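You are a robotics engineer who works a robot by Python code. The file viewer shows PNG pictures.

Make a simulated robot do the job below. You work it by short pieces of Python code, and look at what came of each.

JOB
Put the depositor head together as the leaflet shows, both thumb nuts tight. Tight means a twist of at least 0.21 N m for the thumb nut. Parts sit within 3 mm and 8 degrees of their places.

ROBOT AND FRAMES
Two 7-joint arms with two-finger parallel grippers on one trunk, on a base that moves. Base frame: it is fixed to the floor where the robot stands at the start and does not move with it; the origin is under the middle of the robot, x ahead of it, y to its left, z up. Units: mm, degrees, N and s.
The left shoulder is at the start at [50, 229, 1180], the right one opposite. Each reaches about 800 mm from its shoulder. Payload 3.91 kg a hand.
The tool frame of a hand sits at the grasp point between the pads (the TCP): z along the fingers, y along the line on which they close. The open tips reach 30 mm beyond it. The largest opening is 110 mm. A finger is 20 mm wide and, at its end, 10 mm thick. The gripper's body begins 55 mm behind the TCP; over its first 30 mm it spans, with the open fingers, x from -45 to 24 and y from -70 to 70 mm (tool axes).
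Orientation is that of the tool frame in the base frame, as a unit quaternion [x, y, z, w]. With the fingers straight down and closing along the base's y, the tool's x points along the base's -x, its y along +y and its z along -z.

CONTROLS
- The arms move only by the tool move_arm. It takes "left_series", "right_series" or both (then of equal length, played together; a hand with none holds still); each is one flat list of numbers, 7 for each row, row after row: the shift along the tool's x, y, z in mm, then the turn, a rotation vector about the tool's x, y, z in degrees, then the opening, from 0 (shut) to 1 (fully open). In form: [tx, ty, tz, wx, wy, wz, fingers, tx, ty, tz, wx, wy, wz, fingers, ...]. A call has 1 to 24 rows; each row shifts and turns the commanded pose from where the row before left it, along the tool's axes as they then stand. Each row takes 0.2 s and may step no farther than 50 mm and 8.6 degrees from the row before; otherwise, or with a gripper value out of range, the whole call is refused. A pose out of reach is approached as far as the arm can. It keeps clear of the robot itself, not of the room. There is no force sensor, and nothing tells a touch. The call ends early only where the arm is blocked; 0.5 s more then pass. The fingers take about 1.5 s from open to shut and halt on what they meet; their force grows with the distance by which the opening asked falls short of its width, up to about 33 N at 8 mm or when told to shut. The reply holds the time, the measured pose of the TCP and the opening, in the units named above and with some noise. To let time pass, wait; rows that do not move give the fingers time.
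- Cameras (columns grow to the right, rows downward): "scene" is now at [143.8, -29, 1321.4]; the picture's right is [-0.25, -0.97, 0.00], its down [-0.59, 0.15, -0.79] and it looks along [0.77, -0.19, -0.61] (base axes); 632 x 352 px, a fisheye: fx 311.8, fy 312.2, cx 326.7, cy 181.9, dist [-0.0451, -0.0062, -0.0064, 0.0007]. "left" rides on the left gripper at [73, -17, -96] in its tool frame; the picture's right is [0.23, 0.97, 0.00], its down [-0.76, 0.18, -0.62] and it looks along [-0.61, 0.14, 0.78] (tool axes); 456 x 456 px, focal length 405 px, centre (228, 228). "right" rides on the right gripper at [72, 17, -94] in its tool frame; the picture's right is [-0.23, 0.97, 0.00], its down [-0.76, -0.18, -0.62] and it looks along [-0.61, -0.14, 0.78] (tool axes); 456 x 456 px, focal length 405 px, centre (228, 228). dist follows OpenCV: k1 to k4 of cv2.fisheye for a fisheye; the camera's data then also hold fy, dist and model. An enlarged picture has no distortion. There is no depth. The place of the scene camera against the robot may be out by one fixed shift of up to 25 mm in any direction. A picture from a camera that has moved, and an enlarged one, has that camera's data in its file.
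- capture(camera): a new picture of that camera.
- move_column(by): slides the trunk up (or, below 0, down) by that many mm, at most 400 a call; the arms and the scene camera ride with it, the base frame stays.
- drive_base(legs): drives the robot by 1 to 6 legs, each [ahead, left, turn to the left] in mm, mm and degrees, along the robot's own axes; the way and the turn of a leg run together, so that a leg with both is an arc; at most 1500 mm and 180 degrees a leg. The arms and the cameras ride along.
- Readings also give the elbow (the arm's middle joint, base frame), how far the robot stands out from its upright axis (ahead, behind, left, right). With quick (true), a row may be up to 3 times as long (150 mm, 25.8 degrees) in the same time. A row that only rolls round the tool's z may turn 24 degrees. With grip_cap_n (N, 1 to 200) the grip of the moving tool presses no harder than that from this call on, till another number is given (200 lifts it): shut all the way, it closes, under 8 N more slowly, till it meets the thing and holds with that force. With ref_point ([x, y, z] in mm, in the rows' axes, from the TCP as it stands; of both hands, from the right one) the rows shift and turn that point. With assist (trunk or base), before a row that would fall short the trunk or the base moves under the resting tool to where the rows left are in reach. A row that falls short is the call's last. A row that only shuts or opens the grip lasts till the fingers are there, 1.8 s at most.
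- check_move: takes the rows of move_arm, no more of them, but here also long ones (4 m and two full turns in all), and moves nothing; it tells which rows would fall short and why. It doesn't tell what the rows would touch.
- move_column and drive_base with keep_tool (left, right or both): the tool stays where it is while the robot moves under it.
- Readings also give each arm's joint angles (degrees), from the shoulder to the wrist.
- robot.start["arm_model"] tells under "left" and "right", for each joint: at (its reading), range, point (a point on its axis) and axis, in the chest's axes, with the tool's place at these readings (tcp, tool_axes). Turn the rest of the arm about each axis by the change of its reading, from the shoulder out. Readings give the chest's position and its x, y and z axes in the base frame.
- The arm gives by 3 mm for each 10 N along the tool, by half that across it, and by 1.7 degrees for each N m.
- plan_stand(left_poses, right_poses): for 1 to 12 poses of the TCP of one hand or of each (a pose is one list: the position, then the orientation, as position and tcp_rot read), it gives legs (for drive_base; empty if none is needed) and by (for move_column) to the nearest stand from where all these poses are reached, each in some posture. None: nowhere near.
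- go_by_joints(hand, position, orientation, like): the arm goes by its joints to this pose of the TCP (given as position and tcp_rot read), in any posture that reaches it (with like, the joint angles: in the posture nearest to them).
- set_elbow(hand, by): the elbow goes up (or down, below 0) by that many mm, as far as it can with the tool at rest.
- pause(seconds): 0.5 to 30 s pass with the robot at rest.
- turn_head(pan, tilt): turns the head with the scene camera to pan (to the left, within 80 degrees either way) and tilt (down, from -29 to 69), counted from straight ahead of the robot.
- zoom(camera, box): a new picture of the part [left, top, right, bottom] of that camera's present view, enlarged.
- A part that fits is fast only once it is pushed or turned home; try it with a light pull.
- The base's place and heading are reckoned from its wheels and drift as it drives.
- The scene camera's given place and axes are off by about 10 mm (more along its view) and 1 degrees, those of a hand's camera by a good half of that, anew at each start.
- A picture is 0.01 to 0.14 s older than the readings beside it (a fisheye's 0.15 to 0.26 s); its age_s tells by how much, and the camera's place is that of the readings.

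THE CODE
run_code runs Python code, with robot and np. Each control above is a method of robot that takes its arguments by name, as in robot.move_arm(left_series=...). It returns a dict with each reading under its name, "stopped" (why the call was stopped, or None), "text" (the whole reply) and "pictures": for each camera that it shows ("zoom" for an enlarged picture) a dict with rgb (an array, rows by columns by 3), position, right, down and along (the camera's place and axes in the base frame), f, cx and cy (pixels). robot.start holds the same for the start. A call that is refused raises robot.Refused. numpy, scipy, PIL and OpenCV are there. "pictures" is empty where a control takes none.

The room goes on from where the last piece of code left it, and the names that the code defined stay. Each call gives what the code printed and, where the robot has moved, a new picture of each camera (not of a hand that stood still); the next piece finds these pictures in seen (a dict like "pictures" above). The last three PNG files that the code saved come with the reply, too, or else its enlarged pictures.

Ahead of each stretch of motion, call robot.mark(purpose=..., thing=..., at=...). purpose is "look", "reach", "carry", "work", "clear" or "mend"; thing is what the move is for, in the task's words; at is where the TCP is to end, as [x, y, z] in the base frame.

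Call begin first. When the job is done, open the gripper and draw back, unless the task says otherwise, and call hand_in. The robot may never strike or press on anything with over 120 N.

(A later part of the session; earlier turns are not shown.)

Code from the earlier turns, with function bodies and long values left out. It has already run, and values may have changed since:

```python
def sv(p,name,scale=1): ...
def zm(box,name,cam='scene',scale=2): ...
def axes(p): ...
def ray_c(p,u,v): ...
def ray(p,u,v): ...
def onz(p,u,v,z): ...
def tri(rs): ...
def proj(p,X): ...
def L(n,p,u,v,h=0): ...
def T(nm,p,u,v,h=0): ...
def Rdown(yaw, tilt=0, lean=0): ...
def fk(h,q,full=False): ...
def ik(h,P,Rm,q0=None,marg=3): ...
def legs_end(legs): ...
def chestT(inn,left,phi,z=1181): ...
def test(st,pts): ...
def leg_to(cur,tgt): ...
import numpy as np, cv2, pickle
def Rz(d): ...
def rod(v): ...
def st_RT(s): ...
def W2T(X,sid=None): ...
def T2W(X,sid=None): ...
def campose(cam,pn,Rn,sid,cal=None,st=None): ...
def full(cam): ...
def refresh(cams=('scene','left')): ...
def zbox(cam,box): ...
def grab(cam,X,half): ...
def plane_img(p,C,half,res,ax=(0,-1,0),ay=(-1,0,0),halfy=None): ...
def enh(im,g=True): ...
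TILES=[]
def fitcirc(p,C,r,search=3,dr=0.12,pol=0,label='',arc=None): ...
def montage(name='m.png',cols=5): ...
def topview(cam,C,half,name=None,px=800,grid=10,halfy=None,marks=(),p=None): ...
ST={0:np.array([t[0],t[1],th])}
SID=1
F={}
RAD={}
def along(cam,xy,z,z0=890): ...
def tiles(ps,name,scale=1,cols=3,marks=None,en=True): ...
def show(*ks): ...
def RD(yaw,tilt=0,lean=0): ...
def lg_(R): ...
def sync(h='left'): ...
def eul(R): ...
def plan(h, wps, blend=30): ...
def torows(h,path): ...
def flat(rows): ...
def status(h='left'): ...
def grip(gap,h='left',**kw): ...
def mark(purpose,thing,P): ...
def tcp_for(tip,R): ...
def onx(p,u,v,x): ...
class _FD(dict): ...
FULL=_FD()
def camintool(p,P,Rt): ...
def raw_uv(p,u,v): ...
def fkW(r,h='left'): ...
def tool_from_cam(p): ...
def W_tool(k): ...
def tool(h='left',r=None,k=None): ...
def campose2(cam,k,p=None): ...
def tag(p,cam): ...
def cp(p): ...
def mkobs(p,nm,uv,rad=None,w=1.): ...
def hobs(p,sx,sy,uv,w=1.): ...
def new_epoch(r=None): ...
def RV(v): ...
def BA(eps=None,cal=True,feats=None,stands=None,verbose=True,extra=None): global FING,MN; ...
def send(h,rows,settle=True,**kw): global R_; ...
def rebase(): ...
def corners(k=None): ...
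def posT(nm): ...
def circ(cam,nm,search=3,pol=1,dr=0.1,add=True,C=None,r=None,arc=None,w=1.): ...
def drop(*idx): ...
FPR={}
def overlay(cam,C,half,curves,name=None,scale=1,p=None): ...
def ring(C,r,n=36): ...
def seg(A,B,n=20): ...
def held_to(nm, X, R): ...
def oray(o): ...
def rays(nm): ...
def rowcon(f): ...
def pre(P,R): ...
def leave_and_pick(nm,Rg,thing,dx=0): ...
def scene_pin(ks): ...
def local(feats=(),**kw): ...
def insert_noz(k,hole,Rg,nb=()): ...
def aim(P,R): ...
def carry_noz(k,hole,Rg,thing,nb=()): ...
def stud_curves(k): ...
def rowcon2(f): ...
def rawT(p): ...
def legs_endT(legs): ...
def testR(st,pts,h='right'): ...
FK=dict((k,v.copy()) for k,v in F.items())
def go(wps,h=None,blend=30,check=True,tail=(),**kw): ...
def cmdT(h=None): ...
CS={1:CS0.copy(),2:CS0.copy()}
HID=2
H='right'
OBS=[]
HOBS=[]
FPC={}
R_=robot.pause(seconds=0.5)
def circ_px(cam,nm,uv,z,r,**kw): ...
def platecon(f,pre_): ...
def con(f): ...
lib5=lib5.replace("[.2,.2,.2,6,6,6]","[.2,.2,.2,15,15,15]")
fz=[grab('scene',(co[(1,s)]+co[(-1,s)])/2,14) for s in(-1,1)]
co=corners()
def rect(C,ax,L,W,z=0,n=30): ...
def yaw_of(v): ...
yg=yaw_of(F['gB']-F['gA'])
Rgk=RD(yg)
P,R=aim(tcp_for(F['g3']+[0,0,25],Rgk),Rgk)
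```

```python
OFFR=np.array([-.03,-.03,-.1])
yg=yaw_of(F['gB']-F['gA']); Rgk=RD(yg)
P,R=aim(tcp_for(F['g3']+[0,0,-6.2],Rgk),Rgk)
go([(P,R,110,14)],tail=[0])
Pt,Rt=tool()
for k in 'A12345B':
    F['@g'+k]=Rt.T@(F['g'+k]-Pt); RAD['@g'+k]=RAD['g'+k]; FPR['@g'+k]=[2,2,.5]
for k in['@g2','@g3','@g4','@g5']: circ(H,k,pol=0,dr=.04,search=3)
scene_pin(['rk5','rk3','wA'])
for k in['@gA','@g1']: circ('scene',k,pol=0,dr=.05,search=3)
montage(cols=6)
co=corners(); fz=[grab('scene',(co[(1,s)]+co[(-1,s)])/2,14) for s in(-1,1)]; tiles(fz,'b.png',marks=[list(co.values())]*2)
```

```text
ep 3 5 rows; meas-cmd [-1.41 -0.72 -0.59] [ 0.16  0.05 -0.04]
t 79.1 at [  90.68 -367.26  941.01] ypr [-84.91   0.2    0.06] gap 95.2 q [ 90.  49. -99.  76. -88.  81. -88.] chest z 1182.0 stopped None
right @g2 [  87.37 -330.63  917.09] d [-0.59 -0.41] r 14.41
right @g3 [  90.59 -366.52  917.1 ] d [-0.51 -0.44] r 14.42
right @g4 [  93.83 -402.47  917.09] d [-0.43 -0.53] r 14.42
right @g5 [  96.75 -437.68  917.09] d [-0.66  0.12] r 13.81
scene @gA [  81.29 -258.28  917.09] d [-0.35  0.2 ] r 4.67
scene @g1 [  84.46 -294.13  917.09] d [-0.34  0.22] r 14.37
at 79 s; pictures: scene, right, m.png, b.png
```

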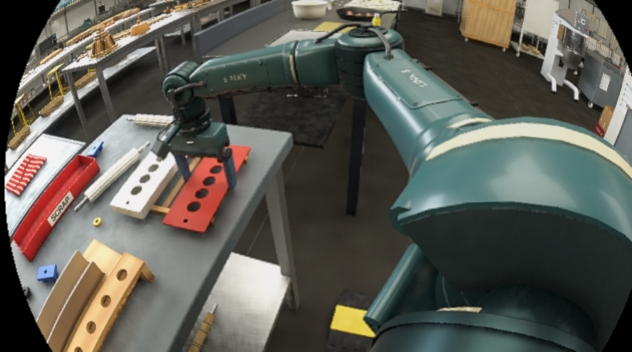

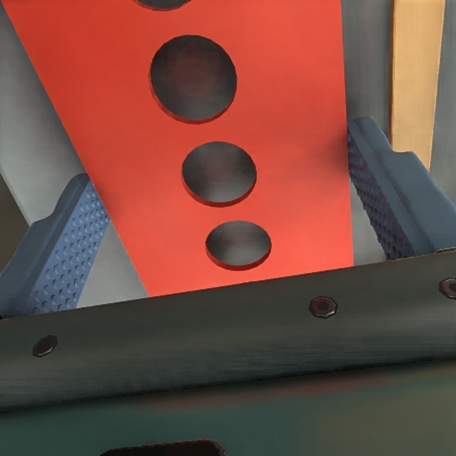

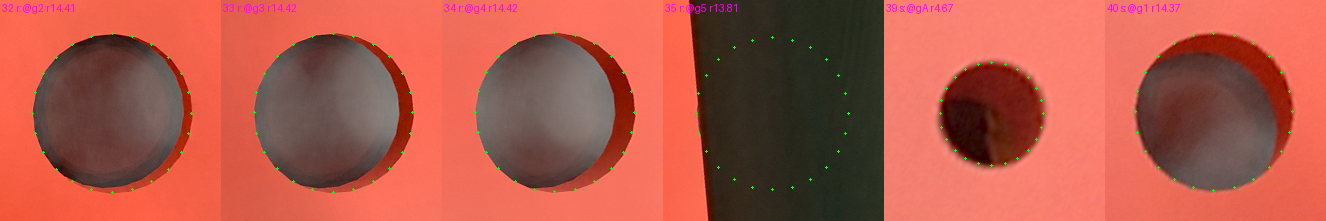

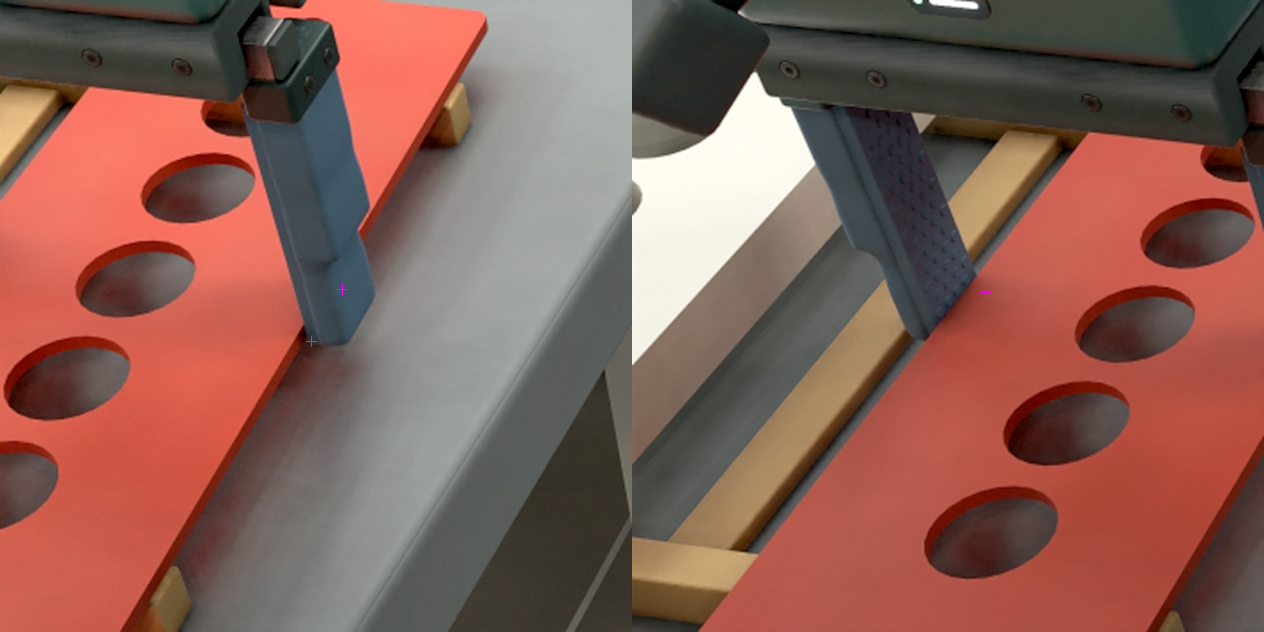

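```python
drop(35)
BA(extra=con); show('@gA','@g3','@g4')
Pc,Rc=cmdT()
mark('carry','red gasket',F['h3']+[0,0,32])
go([(Pc+[0,0,50],None,0,25),([50,-255,1128],RD(-125))])
for k in['@g2','@g3','@g4']: circ(H,k,pol=0,dr=.04,search=2)
TILES.clear()
def baseT():
    x,y,th=R_['robot x, y, heading']; X=W2T([x,y,0]); return X[0],X[1],th+ST[SID][2]
def drive(tgt,head=None,**kw):
    global R_,SID,HID
    b=baseT(); lg=leg_to(b,tgt); print('from',np.round(b,1),'leg',np.round(lg,1))
    if head is not None: robot.turn_head(pan=head[0],tilt=head[1]); HID=max(CS)+1; CS[HID]=CS[HID-1].copy()
    old=R_; r=robot.drive_base(legs=[lg],**kw)
    extra=[l for l in r['text'].split('\n') if l.split(':')[0] not in r]
    print('stopped',r['stopped'],extra)
    R_=robot.pause(seconds=0.5)
    ST[max(ST)+1]=ST[SID].copy(); SID=max(ST)
    sync('left');sync('right'); new_epoch(); rebase(); print('base',np.round(baseT(),1)); status(H)
drive((-303,165,50),head=(-32,36))
```

```text
rms 0.07 worst [(0, 'r', None, 0.25), (0, 's', None, 0.24), (0, 's', None, 0.16), (1, 's', None, 0.13)]
left [  0.32   0.16  -0.57   5.15   4.37 -14.61] [0.11 0.11 0.09 0.36 0.39 0.42] 
scene [-0.12  0.6   0.05  0.64 -7.46  9.66] [0.09 0.1  0.1  0.92 0.91 0.71] 
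fing [ 9.65  0.73 30.06] mn [-0.15 -0.63  0.31 -0.11  0.05 -0.05]
tool [  90.9  -366.89  941.  ] [-84.94   0.23   0.02] sd [0.45 0.44 0.49 0.09 0.09 0.09] dl [-0.45  0.41 -0.8  -0.01 -0.07 -0.03] stand [-489.14  135.79   11.41]
@gA [108.75   0.02  24.33] [0.23 0.31 0.32]
@g3 [ 0.75  0.06 23.85] [0.23 0.19 0.22]
@g4 [-35.25   0.07  23.69] [0.23 0.21 0.26]
ep 4 8 rows; meas-cmd [-1.66 -0.03 -0.47] [-0.09 -0.13 -0.28]
t 81.7 at [  48.34 -255.03 1127.53] ypr [-125.28   -0.     -0.16] gap 95.2 q [112.  49. -94.  96. -74. 100. -27.] chest z 1177.6 stopped None
right @g2 [  70.55 -224.68 1103.52] d [0.9  0.41] r 13.75
right @g3 [  48.91 -254.42 1103.68] d [0.03 0.06] r 14.44
right @g4 [  28.12 -283.87 1103.85] d [0.02 0.01] r 14.43
from [-304.   128.5  -20.1] leg [11.1 37.3 70.1]
stopped None []
base [-306.   168.1   50.4]
t 87.0 at [ 180.92  370.57 1127.81] ypr [-54.75   0.    -0.2 ] gap 95.2 q [112.  49. -94.  96. -74. 100. -27.] chest z 1178.0 stopped None
at 87 s; pictures: scene, right, left, 508_zoom.png, 509_zoom.png, 510_zoom.png
```

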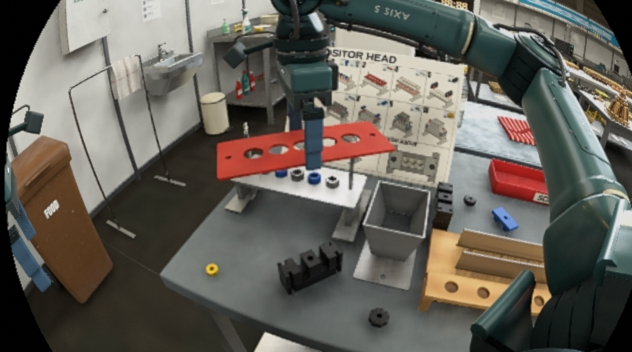

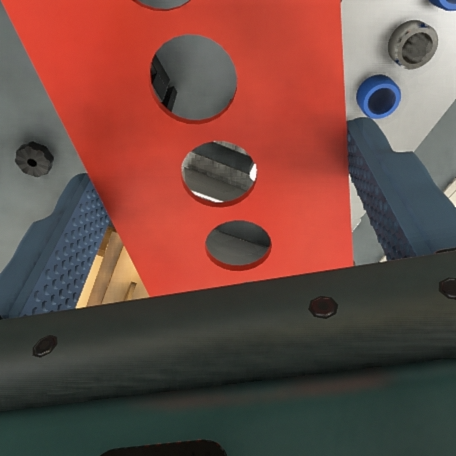

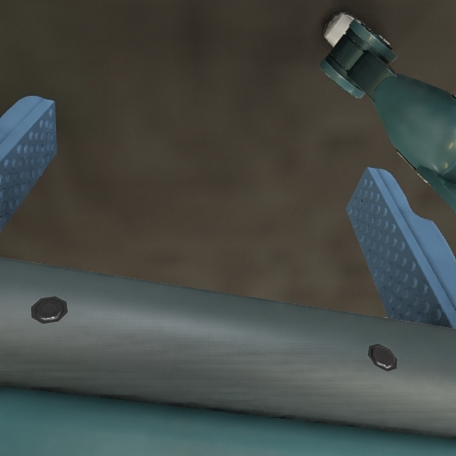

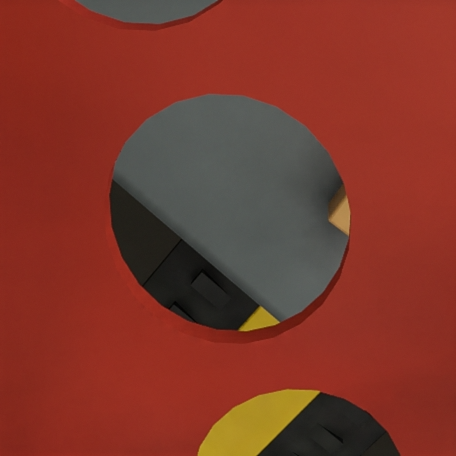

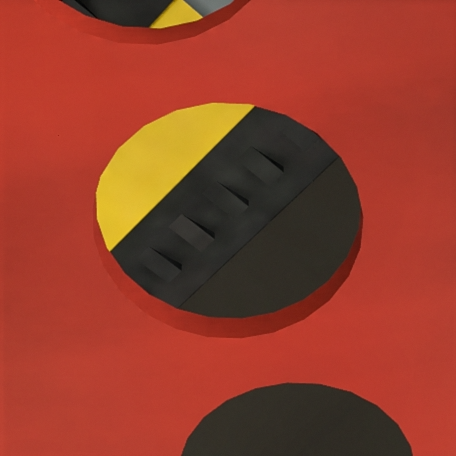

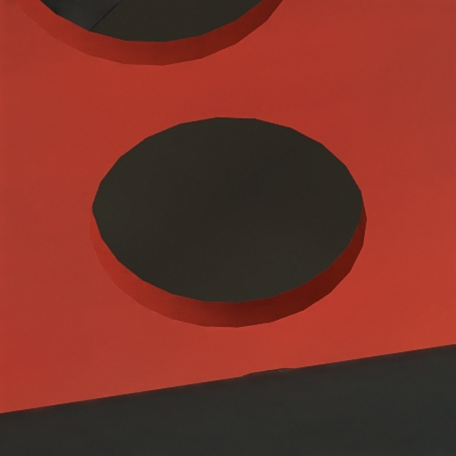

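```python
drop([i for i,o in enumerate(OBS) if o['nm']=='@g2'][-1])
for i,(dx,dy) in enumerate([(-.27,.78),(-.41,-.43),(-.59,.01),(-.18,.8),(.82,-.16)],1):
    k='r%d'%i; F[k]=FK['h%d'%i]+[dx,dy,14]; FPC[k]=F[k].copy(); FPR[k]=[.25,.25,.35]; RAD[k]=8.87
def coarse(cam,pts):
    # rough clicks to start a new stand; removed afterwards
    n=len(OBS)
    for k,uv in pts.items(): OBS.append(mkobs(FULL[cam],k,uv,w=.15))
    return list(range(n,len(OBS)))
ids=coarse('scene',dict(hopA=(385,271),nut1=(379,314),sp1=(211,268),blk1=(312,259),rk1=(450,286)))+coarse(H,dict(nut1=(32,162),r4=(380,102),r3=(416,49)))
BA(extra=con,verbose=False); drop(*ids)
for k in ['hopA','nut1','blk1','sp1','rk1','rk2','blk2','r4','r5']: circ('scene',k,pol=0,dr=.05,search=3)
for k in ['nut1','r4','r3']: circ(H,k,pol=0,dr=.05,search=3)
for k in ['@gA','@g1','@gB','@g5']: circ('scene',k,pol=0,dr=.04,search=3)
for k in['@g2','@g3','@g4']: circ(H,k,pol=0,dr=.02,search=1)
montage(cols=7)
```

```text
rms 1.29 worst [(5, 's', 'hopA', 8.88), (5, 's', 'blk1', 3.34), (5, 's', 'sp1', 1.51), (5, 'r', 'nut1', 1.24)]
tool [ 179.11  374.22 1127.97] [-54.3    0.04  -0.18] sd [0.57 0.57 0.53 0.09 0.09 0.09] dl [-0.11 -0.13  0.47 -0.09 -0.02  0.01] stand [-488.97  133.98   11.86]
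scene hopA [140.25 226.69 903.34] d [-2.61 -1.37] r 4.74
scene nut1 [ 56.04 215.84 917.18] d [-2.44 -1.34] r 4.29
scene blk1 [107.96 341.2  948.25] d [-1.55 -0.67] r 4.94
scene sp1 [ 52.38 505.45 908.84] d [-2.04 -1.01] r 4.50
scene rk1 [114.05 117.36 945.93] d [-2.28 -1.77] r 11.48
scene rk2 [112.63  62.42 946.03] d [-2.44 -1.82] r 11.47
scene blk2 [336.72 135.73 947.5 ] d [-1.93 -2.03] r 4.76
scene r4 [279.02 396.58 978.3 ] d [-1.68 -1.39] r 8.80
scene r5 [279.66 359.57 978.32] d [-1.81 -1.51] r 8.76
right nut1 [ 59.24 217.79 917.18] d [0.76 0.61] r 4.31
right r4 [281.21 398.26 978.3 ] d [0.51 0.3 ] r 8.97
right r3 [281.07 433.57 978.32] d [0.48 0.38] r 8.96
scene @gA [ 114.29  461.68 1103.67] d [-1.37 -0.9 ] r 4.71
scene @g1 [ 135.21  432.24 1103.84] d [-1.48 -1.12] r 14.44
scene @gB [ 240.41  285.76 1104.36] d [-1.51 -1.93] r 4.74
scene @g5 [ 219.45  315.05 1104.25] d [-1.49 -1.89] r 14.43
right @g2 [ 157.7   404.2  1104.01] d [-0.02  0.06] r 14.43
right @g3 [ 178.75  374.97 1104.18] d [-0.01  0.03] r 14.44
right @g4 [ 199.81  345.73 1104.36] d [0.02 0.02] r 14.43
at 87 s; pictures: m.png
```

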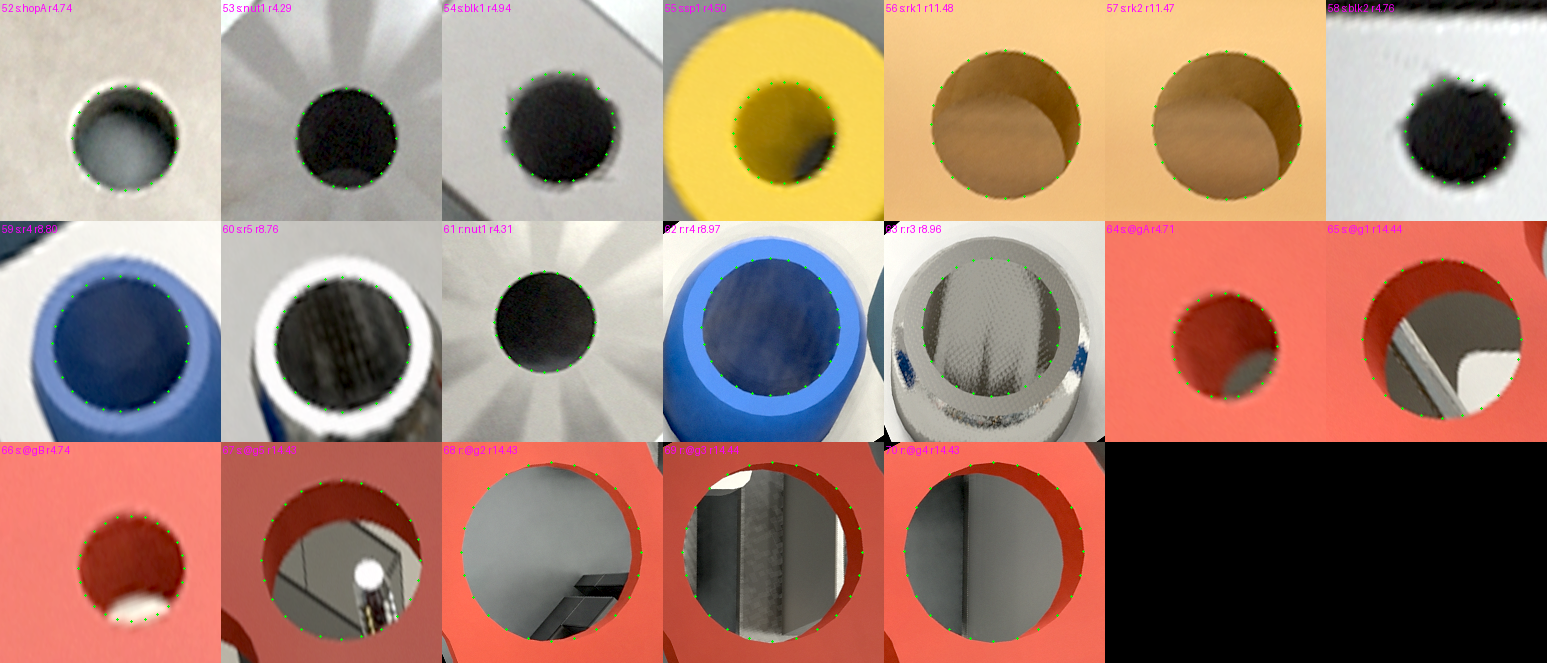

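```python
drop(54)
BA(extra=con); show('@gA','@g3','@gB','r4','nut1')
def plate_pose(kA,kB,TA,TB):
    # tool pose that puts held features kA,kB on the level targets TA,TB (keeping the tool's y level)
    a,b=F[kA],F[kB]; x=(a-b)/np.linalg.norm(a-b); y=np.array([0,1.,0]); y=y-x*(x@y); y/=np.linalg.norm(y)
    Mh=np.c_[x,y,np.cross(x,y)]
    X=(TA-TB)/np.linalg.norm(TA-TB); Z=np.array([0,0,-1.]); Z=Z-X*(X@Z); Z/=np.linalg.norm(Z)
    R=np.c_[X,np.cross(Z,X),Z]@Mh.T
    return (TA+TB)/2-R@((a+b)/2),R
def lvl(k,z): return np.array([F[k][0],F[k][1],z])
ZS=(F['sL'][2]+F['sR'][2])/2
OFFR=np.zeros(3)
P,R=aim(*plate_pose('@gA','@gB',lvl('sL',ZS+3+7),lvl('sR',ZS+3+7))); print(P,eul(R))
go([(P+[-6,-4,18],R,0),(P,R,0,10)],blend=15)
def meas_plate(pre_,hand,scn,stat_h=(),stat_s=('hopA','nut1','sp1','rk1','blk2'),cal=True):
    for k in hand: circ(H,pre_+k,pol=0,dr=.02,search=1.5)
    for k in scn: circ('scene',pre_+k,pol=0,dr=.04,search=3)
    for k in stat_h: circ(H,k,pol=0,dr=.04,search=3)
    scene_pin(stat_s)
meas_plate('@g','234','A1B5')
montage(cols=7)
```

```text
rms 0.06 worst [(0, 's', None, 0.21), (0, 'r', None, 0.19), (0, 'r', None, 0.14), (0, 'r', 'gB', 0.13)]
left [  0.31   0.09  -0.61   5.12   4.64 -14.67] [0.08 0.09 0.08 0.3  0.35 0.27] 
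scene [-0.14  0.62  0.04  3.9   5.49 -5.74] [0.12 0.13 0.12 1.37 1.22 1.  ] 
fing [ 9.66  0.74 30.04] mn [-0.27 -0.68  0.32 -0.14  0.05 -0.02]
tool [ 178.99  373.98 1127.89] [-54.31   0.05  -0.13] sd [0.57 0.57 0.32 0.08 0.08 0.09] dl [-0.15 -0.14  0.39 -0.1   0.03 -0.  ] stand [-489.02  133.71   11.87]
@gA [108.74   0.03  24.33] [0.21 0.28 0.25]
@g3 [ 0.75  0.11 23.84] [0.21 0.18 0.17]
@gB [-107.25    0.19   23.35] [0.21 0.28 0.23]
r4 [280.69 397.99 978.4 ] [0.19 0.15 0.26]
nut1 [ 58.53 217.16 916.92] [0.18 0.18 0.32]
[ 281.23  432.18 1103.69] [-90.46   0.26   0.  ]
ep 6 8 rows; meas-cmd [-1.06  0.96 -0.05] [-0.08  0.13 -0.15]
t 89.4 at [ 280.17  433.14 1103.64] ypr [-90.61   0.18   0.13] gap 95.2 q [106.  37. -98.  63. -79.  98. -12.] chest z 1178.0 stopped None
right @g2 [ 280.59  470.   1079.75] d [-0.01  0.04] r 14.43
right @g3 [ 280.22  433.99 1079.8 ] d [-0.01  0.03] r 14.44
right @g4 [ 279.86  398.   1079.86] d [-0.01  0.05] r 14.47
scene @gA [ 281.98  541.2  1079.65] d [ 0.67 -0.74] r 4.63
scene @g1 [ 281.61  505.22 1079.7 ] d [ 0.66 -0.73] r 14.22
scene @gB [ 279.77  325.56 1079.95] d [ 0.61 -0.42] r 4.68
scene @g5 [ 280.02  361.47 1079.9 ] d [ 0.5 -0.5] r 14.37
at 89 s; pictures: scene, right, m.png
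```

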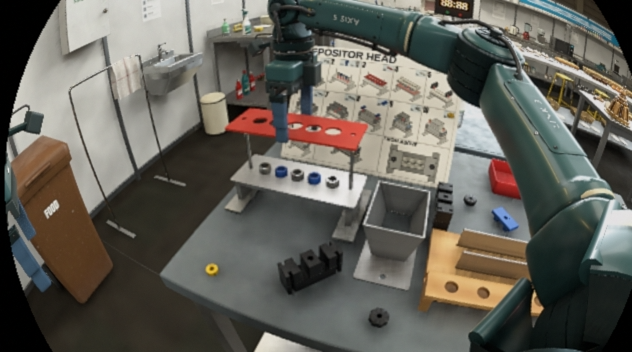

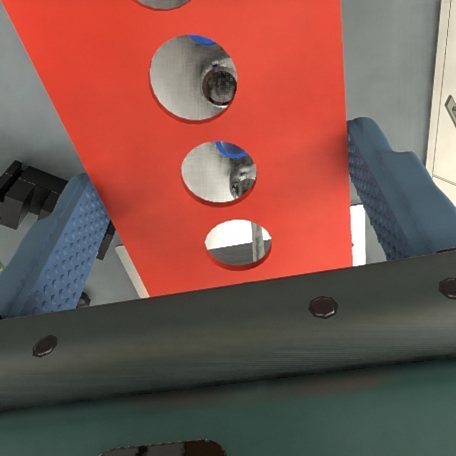

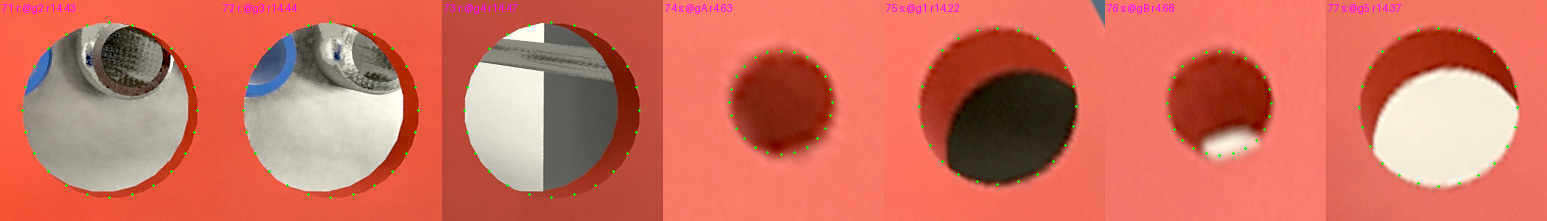

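```python
circ(H,'r3',pol=0,dr=.03,search=2)
scene_pin(['r1','r2','r4','r5'])
BA(extra=con,verbose=False); print(posT('@gA')-F['sL'],posT('@gB')-F['sR'])
P,R=aim(*plate_pose('@gA','@gB',lvl('sL',ZS+3+2),lvl('sR',ZS+3+2)))
Pc,Rc=cmdT(); R=Rz(0.1)@Rc
go([(P,R,0,4),(P-[0,0,11],R,0,5)],blend=0)
print(posT('@gA')-F['sL'],posT('@gB')-F['sR'])
for k,s in(('@gA','sL'),('@gB','sR')): overlay('scene',posT(k),25,[ring(posT(k),4.75,18),ring(F[s],3,12)])
montage('a.png')
```

```text
right r3 [279.2  433.43 978.32] d [-1.39  0.22] r 8.96
rms 0.05 worst [(0, 's', None, 0.21), (0, 'r', None, 0.2), (0, 'r', None, 0.18), (0, 'r', 'gB', 0.13)]
tool [ 281.38  432.75 1103.37] [-90.67   0.21   0.11] sd [0.45 0.43 0.25 0.07 0.08 0.08] dl [ 1.23 -0.43 -0.13 -0.02  0.01 -0.01] stand [-488.4   133.84   11.84]
[0.67 0.5  9.49] [-0.12  0.41  9.74]
ep 7 5 rows; meas-cmd [-1.   -0.42  0.89] [-0.18 -0.04 -0.23]
t 91.3 at [ 280.71  430.98 1088.96] ypr [-90.62   0.08  -0.05] gap 95.2 q [105.  38. -98.  65. -80.  96. -12.] chest z 1178.0 stopped None
[-0.04 -1.32 -5.16] [-0.64 -1.41 -4.43]
at 91 s; pictures: scene, right, a.png
```

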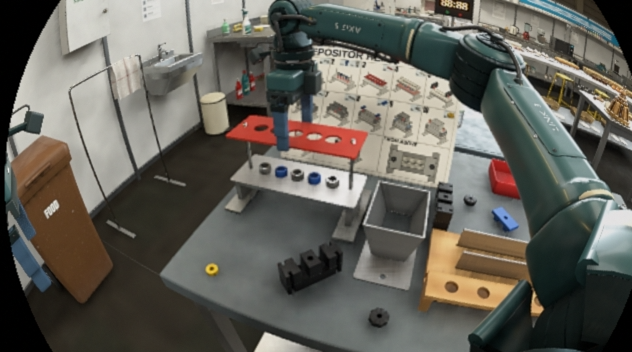

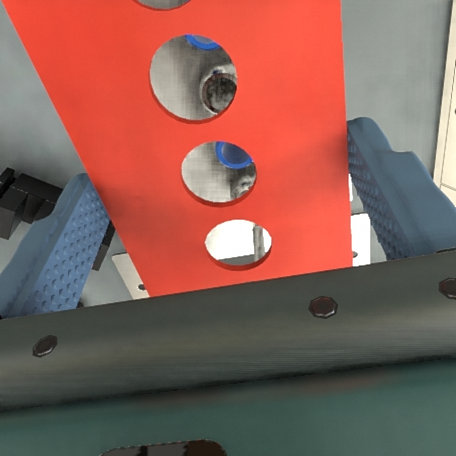

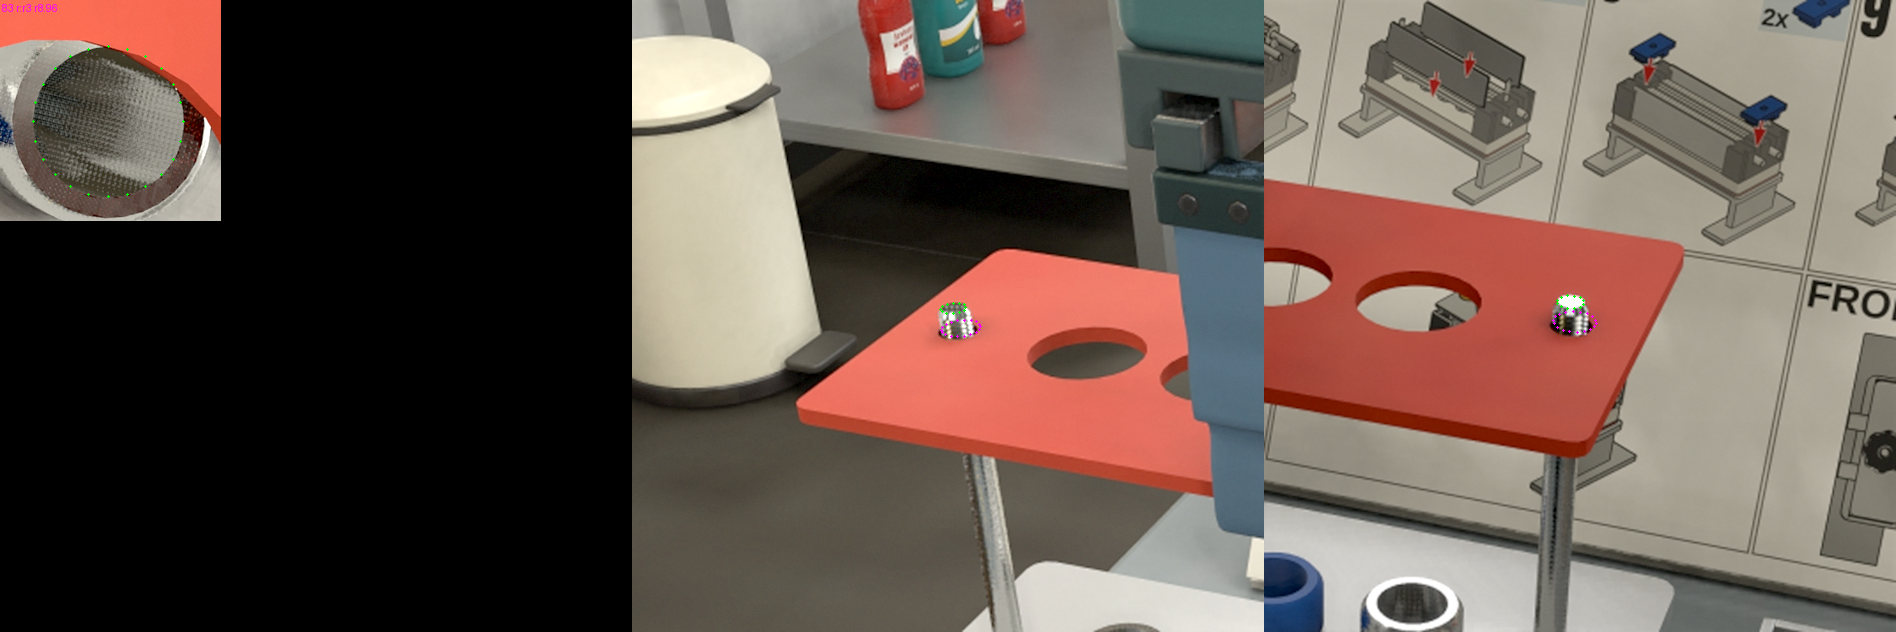

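```python
TILES.clear()
Pt,Rt=tool(); Pc,Rc=cmdT()
P=Pc+[0.2,0.6,995.2-Pt[2]]
go([(P+[0,0,20],None,0,22),(P,None,0,6)],blend=0)
for k in['@g2','@g3','@g4']: circ(H,k,pol=0,dr=.02,search=1.5,add=False)
for k in['r2','r3','r4']: circ(H,k,pol=0,dr=.03,search=2.5)
TILES.clear(); local(); print(posT('@gA')-F['sL'],posT('@gB')-F['sR'])
overlay('scene',F['h3'],120,[rect(F['h3'],F['h1']-F['h5'],248,96,3)],'a.png',scale=1.6);
```

```text
ep 8 8 rows; meas-cmd [-1.41  0.71  2.9 ] [-0.64 -0.02 -0.1 ]
t 93.8 at [280.5  432.71 997.21] ypr [-90.5   -0.38  -0.03] gap 95.2 q [  97.   39. -101.   68.  -83.   86.  -10.] chest z 1178.9 stopped None
right @g2 [280.52 468.48 972.96] d [-0.41 -0.87] r 14.60
right @g3 [280.56 432.9  973.38] d [-0.09 -0.44] r 14.44
right @g4 [280.64 398.18 973.8 ] d [0.26 0.83] r 14.32
right r2 [280.88 468.16 978.36] d [-0.15 -0.62] r 8.97
right r3 [280.45 432.49 978.37] d [-0.09 -0.72] r 8.96
right r4 [280.55 397.15 978.37] d [-0.15 -0.84] r 8.97
rms 0.03 worst [(8, 'r', 'r3', 0.04), (8, 'r', 'r4', 0.03), (8, 'r', 'r2', 0.02)]
tool [280.57 433.22 996.9 ] [-90.52  -0.32  -0.03] sd [0.09 0.13 0.25 0.08 0.08 0.07] dl [ 0.33  0.39 -0.4   0.    0.   -0.01] stand [-488.4   133.84   11.84]
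[ -0.38   0.74 -97.98] [ -0.58   0.66 -95.73]
at 94 s; pictures: scene, right, a.png
```

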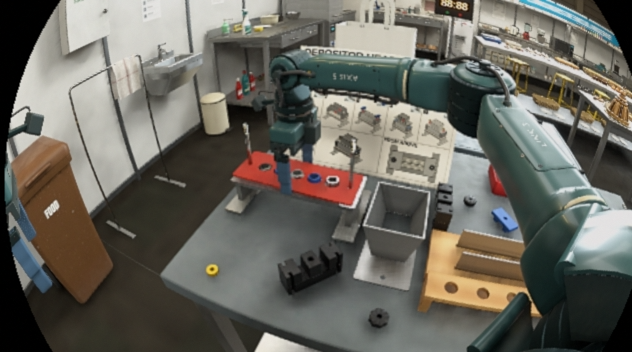

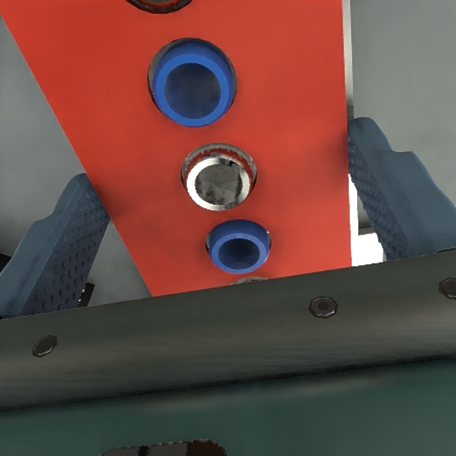

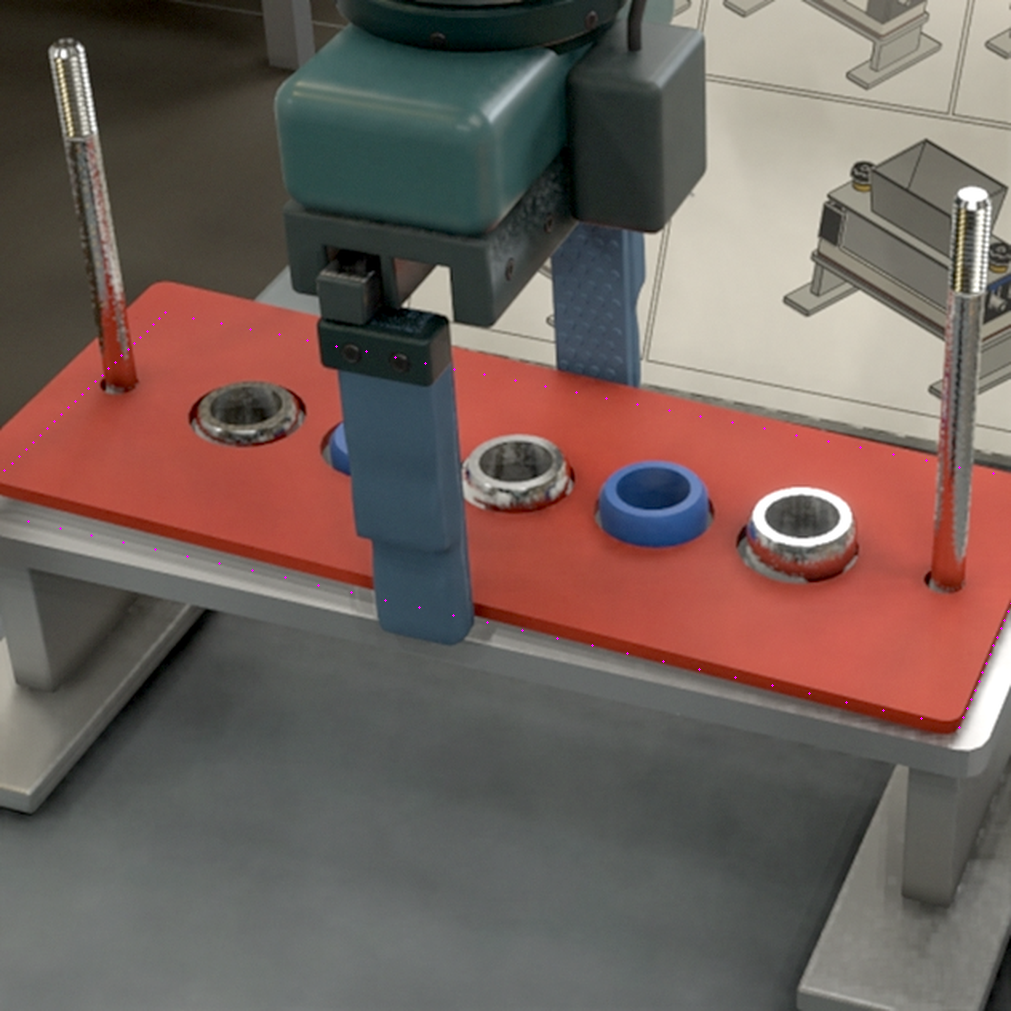

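```python
mark('clear','red gasket',tool()[0]+[0,0,100])
send(H,[[0]*6+[1.]]); status(H); print(tool()[0]-cmdT()[0])
overlay('scene',F['h3'],120,[rect(F['h3'],F['h1']-F['h5'],248,96,3)],'a.png',scale=1.6);
```

```text
t 95.1 at [280.85 431.5  995.1 ] ypr [-90.49   0.1    0.1 ] gap 110.2 q [  97.   39. -101.   68.  -83.   86.  -10.] chest z 1178.9 stopped None
[-1.05 -0.51  0.78]
at 95 s; pictures: scene, right, a.png
```

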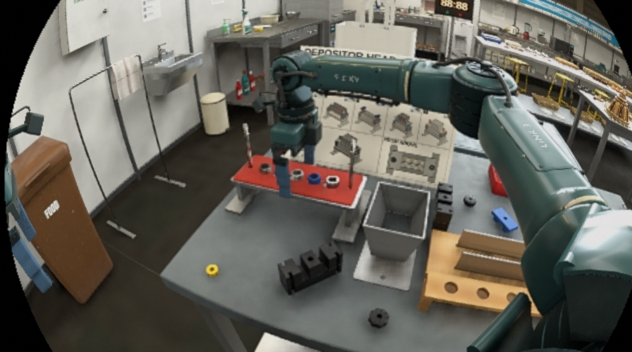

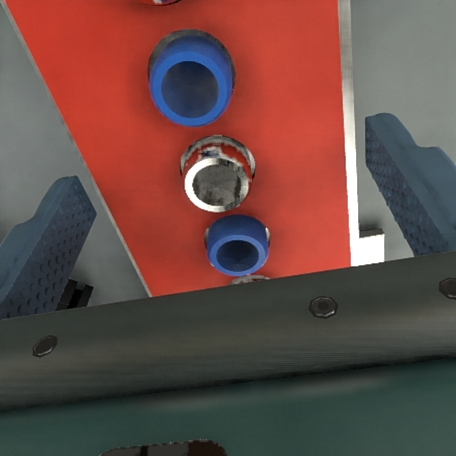

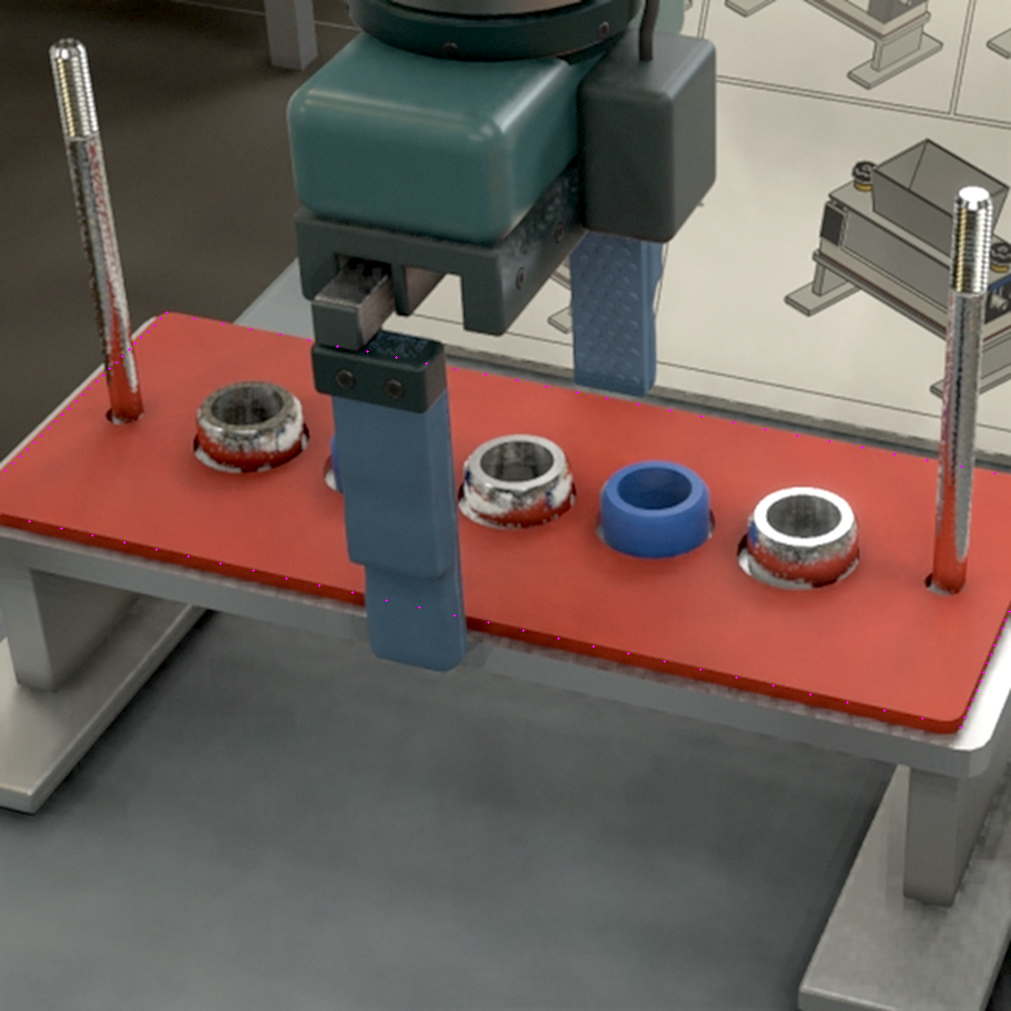

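```python
show('wA','wB')
for i in range(1,6): F['w%d'%i]=F['wA']+(F['wB']-F['wA'])*i/6; RAD['w%d'%i]=14.4
yw=yaw_of(F['wB']-F['wA']); Rw=RD(yw)
OFF=np.array([-1.,-.4,.3])
Pc,Rc=cmdT(); P=tcp_for(F['w3']+[0,0,28],Rw)-OFF
mark('reach','white plate',F['w3']+[0,0,14])
go([(Pc+[0,0,135],None,110,36),([250,150,1130],None),(P+[0,40,70],Rw),(P,Rw,110,25)],blend=30)
for k in['w2','w3','w4','w5']: circ(H,k,pol=0,dr=.06,search=4)
montage()
```

```text
wA [ 225.75 -245.37  933.74] [1.23 0.71 1.07]
wB [ 244.89 -460.52  933.74] [1.01 0.76 1.03]
ep 10 25 rows; meas-cmd [0.14 0.86 1.56] [-0.18 -0.29 -0.02]
t 102.2 at [ 236.45 -351.68  993.01] ypr [-84.94  -0.21  -0.28] gap 110.2 q [  85.  136.  -91.   68.  -85.   87. -112.] chest z 1177.4 stopped None
right w2 [ 233.04 -318.14  933.74] d [ 0.91 -1.06] r 14.46
right w3 [ 236.19 -354.21  933.74] d [ 0.87 -1.27] r 14.48
right w4 [ 239.36 -390.35  933.74] d [ 0.85 -1.55] r 14.48
right w5 [ 242.52 -426.53  933.74] d [ 0.82 -1.87] r 14.49
at 102 s; pictures: scene, right, m.png
```

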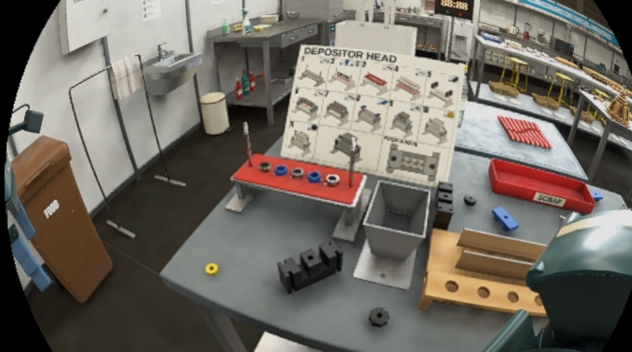

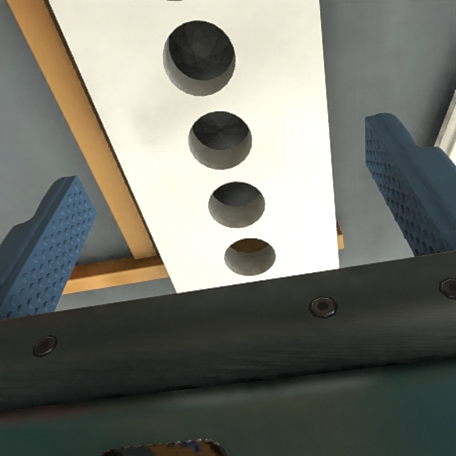

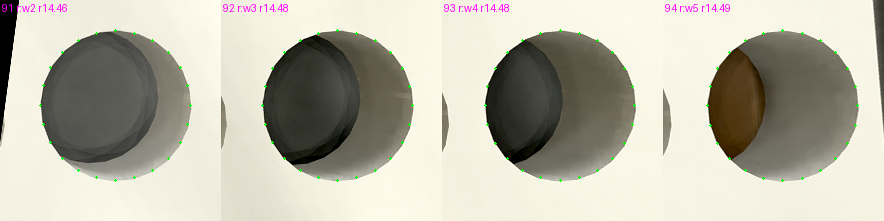

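```python
scene_pin(['hopA','nut1','sp1','rk1','rk2','blk2','r2','r4','r5'])
BA(extra=con,verbose=False); show('w2','w3','w5')
Rw=RD(yaw_of(F['w5']-F['w2']))
P,R=aim(tcp_for(F['w3']+[0,0,-15],Rw),Rw)
go([(P,R,110,15)],tail=[0])
Pt,Rt=tool()
for k in 'A12345B':
    F['@w'+k]=Rt.T@(F['w3']+(F['w2']-F['w5'])/108*{'A':108,'1':72,'2':36,'3':0,'4':-36,'5':-72,'B':-108}[k]-Pt); RAD['@w'+k]=4.7 if k in'AB' else 14.43; FPR['@w'+k]=[2,2,.7]
for k in['@w2','@w3','@w4']: circ(H,k,pol=0,dr=.04,search=3)
montage()
```

```text
rms 0.05 worst [(0, 's', None, 0.21), (0, 'r', None, 0.18), (0, 'r', None, 0.18), (0, 's', None, 0.14)]
tool [ 235.51 -351.02  992.43] [-84.97  -0.1   -0.3 ] sd [0.53 0.43 0.44 0.08 0.09 0.08] dl [-0.41  0.37 -0.97  0.12 -0.05  0.06] stand [-488.67  134.84   11.79]
w2 [ 232.16 -317.17  933.99] [0.58 0.39 0.52]
w3 [ 235.33 -353.03  934.  ] [0.59 0.4  0.51]
w5 [ 241.67 -424.76  934.02] [0.61 0.41 0.51]
ep 11 5 rows; meas-cmd [-2.39  1.17 -0.05] [-0.15 -0.3  -0.01]
t 105.1 at [ 233.05 -353.01  947.97] ypr [-84.96  -0.18  -0.28] gap 95.8 q [  90.  135.  -98.   67.  -87.   83. -112.] chest z 1177.3 stopped None
right @w2 [ 230.24 -317.46  933.99] d [-1.92 -0.29] r 14.36
right @w3 [ 233.38 -353.26  934.  ] d [-1.95 -0.23] r 14.37
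right @w4 [ 236.54 -389.09  934.01] d [-1.96 -0.2 ] r 14.37
at 105 s; pictures: scene, right, m.png
```

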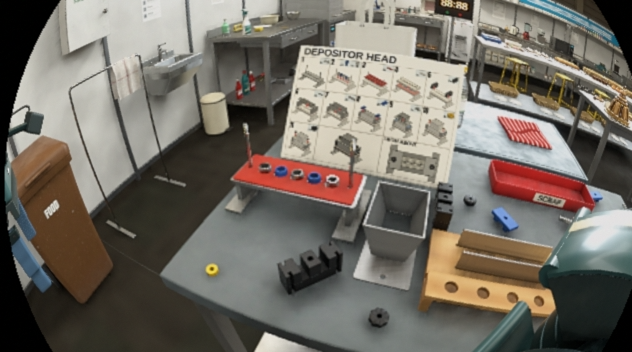

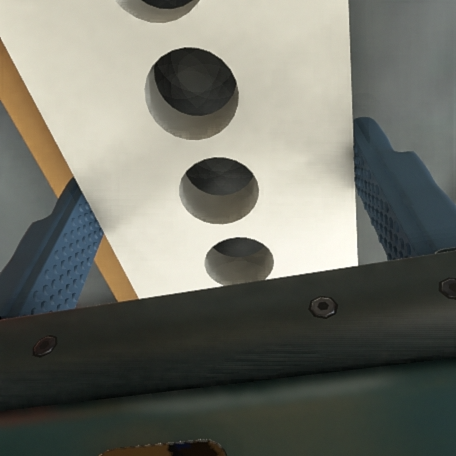

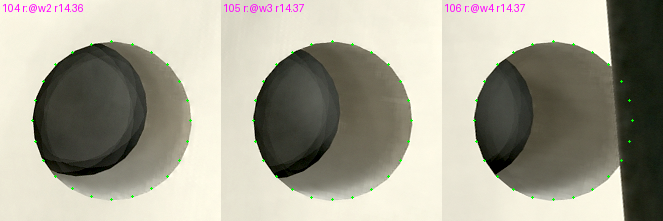

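```python
BA(extra=con,verbose=False)
def complete(pre_):
    pos={'A':108,'1':72,'2':36,'3':0,'4':-36,'5':-72,'B':-108}
    ks=[k for k in pos if any(o['nm']==pre_+k and o['k']>=0 for o in OBS)]; a,b=ks[0],ks[-1]; A,B=F[pre_+a].copy(),F[pre_+b].copy()
    for k in pos: F[pre_+k]=A+(B-A)*(pos[a]-pos[k])/(pos[a]-pos[b])
complete('@w'); print(F['@wA'],F['@w3'],F['@wB'])
Pc,Rc=cmdT()
P,R=plate_pose('@wA','@wB',lvl('sL',ZS+20+8),lvl('sR',ZS+20+8)); P=P-np.array([-.8,0.3,-.5]); R=Rz(.15)@R
mark('carry','white plate',F['h3']+[0,0,37])
go([(Pc+[0,0,70],None,0,25),([235,-130,1135],None),(P+[-6,-25,22],R),(P,R,0,12)],blend=40)
meas_plate('@w','234','A1B5',stat_s=('hopA','nut1','sp1','rk1','rk2','blk2'))
montage(cols=7)
```

```text
rms 0.05 worst [(0, 'r', None, 0.22), (0, 's', None, 0.22), (0, 'r', None, 0.18), (0, 's', None, 0.14)]
tool [ 233.01 -352.94  947.89] [-84.97  -0.12  -0.29] sd [0.57 0.56 0.56 0.09 0.09 0.09] dl [-0.03 -0.09  0.09  0.02  0.04  0.05] stand [-488.71  134.81   11.79]
[107.74   0.35  13.51] [-0.26  0.3  13.98] [-108.25    0.24   14.46]
ep 12 25 rows; meas-cmd [0.24 0.21 0.77] [-0.11 -0.05 -0.1 ]
t 112.0 at [ 281.95  433.41 1113.17] ypr [-90.34  -0.36  -0.05] gap 95.8 q [-62. 146.  61.  62. -64.  90. -16.] chest z 1180.0 stopped None
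right @w2 [ 282.45  468.82 1099.12] d [-0.04 -0.24] r 14.38
right @w3 [ 282.24  432.82 1099.19] d [-0.02 -0.25] r 14.42
right @w4 [ 282.01  396.76 1099.26] d [-0.03 -0.31] r 14.43
scene @wA [ 279.96  538.9  1098.98] d [-2.99 -2.16] r 4.60
scene @w1 [ 280.    503.17 1099.05] d [-2.71 -1.89] r 14.13
scene @wB [ 280.37  324.12 1099.4 ] d [-1.21 -0.95] r 4.63
scene @w5 [ 280.25  359.96 1099.33] d [-1.56 -1.11] r 14.17
at 112 s; pictures: scene, right, m.png
```

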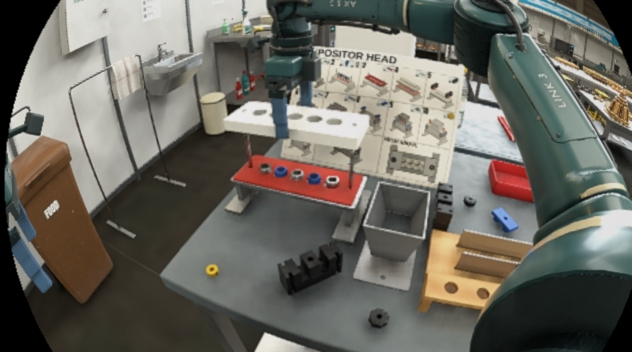

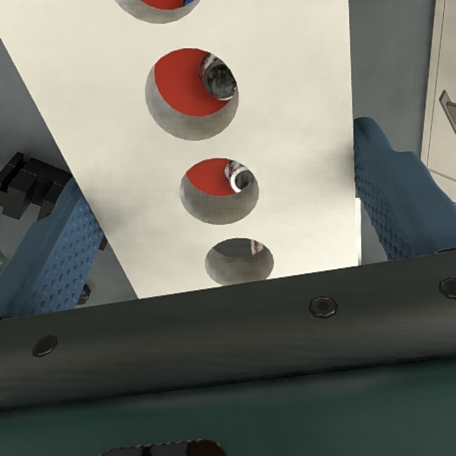

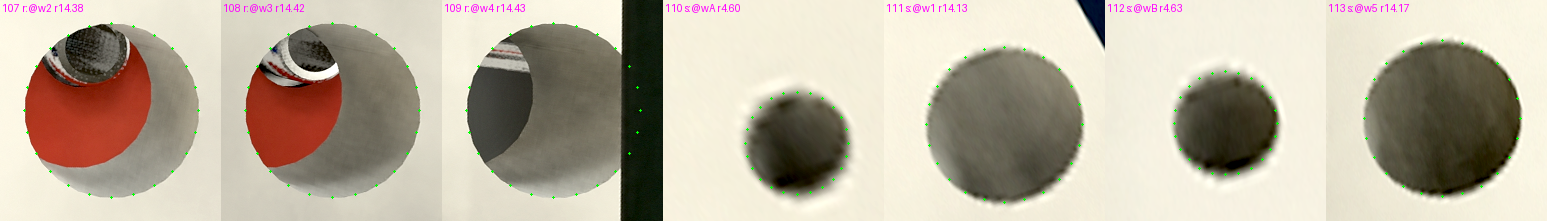

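```python
drop(104,105,106)
for k in 'A12345B': FPR['@w'+k]=[2,2,1.2]
circ(H,'r3',pol=0,dr=.03,search=2.5); circ(H,'r4',pol=0,dr=.03,search=2.5); montage()
scene_pin(['r2','r4','r5'])
BA(extra=con,verbose=False); show('@wA','@w3','@wB'); print(posT('@wA')-F['sL'],posT('@wB')-F['sR'])
Pc,Rc=cmdT()
rows=torows(H,plan(H,[(Pc-[0,0,115],None,0,15)])); print(robot.check_move(right_series=flat(rows))['text'])
print(R_['right_elbow'],W2T(R_['right_elbow']))
```

```text
right r3 [281.7  433.4  978.37] d [1.13 0.19] r 8.98
right r4 [281.92 397.69 978.41] d [ 1.25 -0.29] r 8.43
rms 0.05 worst [(0, 's', None, 0.22), (0, 'r', None, 0.2), (12, 'r', 'r4', 0.19), (0, 'r', None, 0.17)]
tool [ 280.96  433.05 1112.81] [-90.36  -0.28   0.01] sd [0.33 0.31 0.3  0.07 0.08 0.08] dl [-0.9  -1.   -0.49  0.05  0.04  0.02] stand [-488.88  134.57   11.8 ]
@wA [107.33   0.13  14.33] [0.23 0.27 0.34]
@w3 [-0.67  0.21 14.23] [0.23 0.19 0.25]
@wB [-108.67    0.29   14.13] [0.23 0.27 0.28]
[-0.23 -0.82 28.06] [ 0.13 -0.93 29.27]
right hand would fall short: row 8 (row 8: joint 1, 2 at its end (1 is at the shoulder); short by 6.0 mm and 0.0 degrees; another posture of the arm reaches the last pose; with assist the robot looks for a place from which the rows are in reach)
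[655.4, -121.5, 1294.7] [ 177.51  149.62 1294.7 ]
at 112 s; pictures: scene, m.png
```

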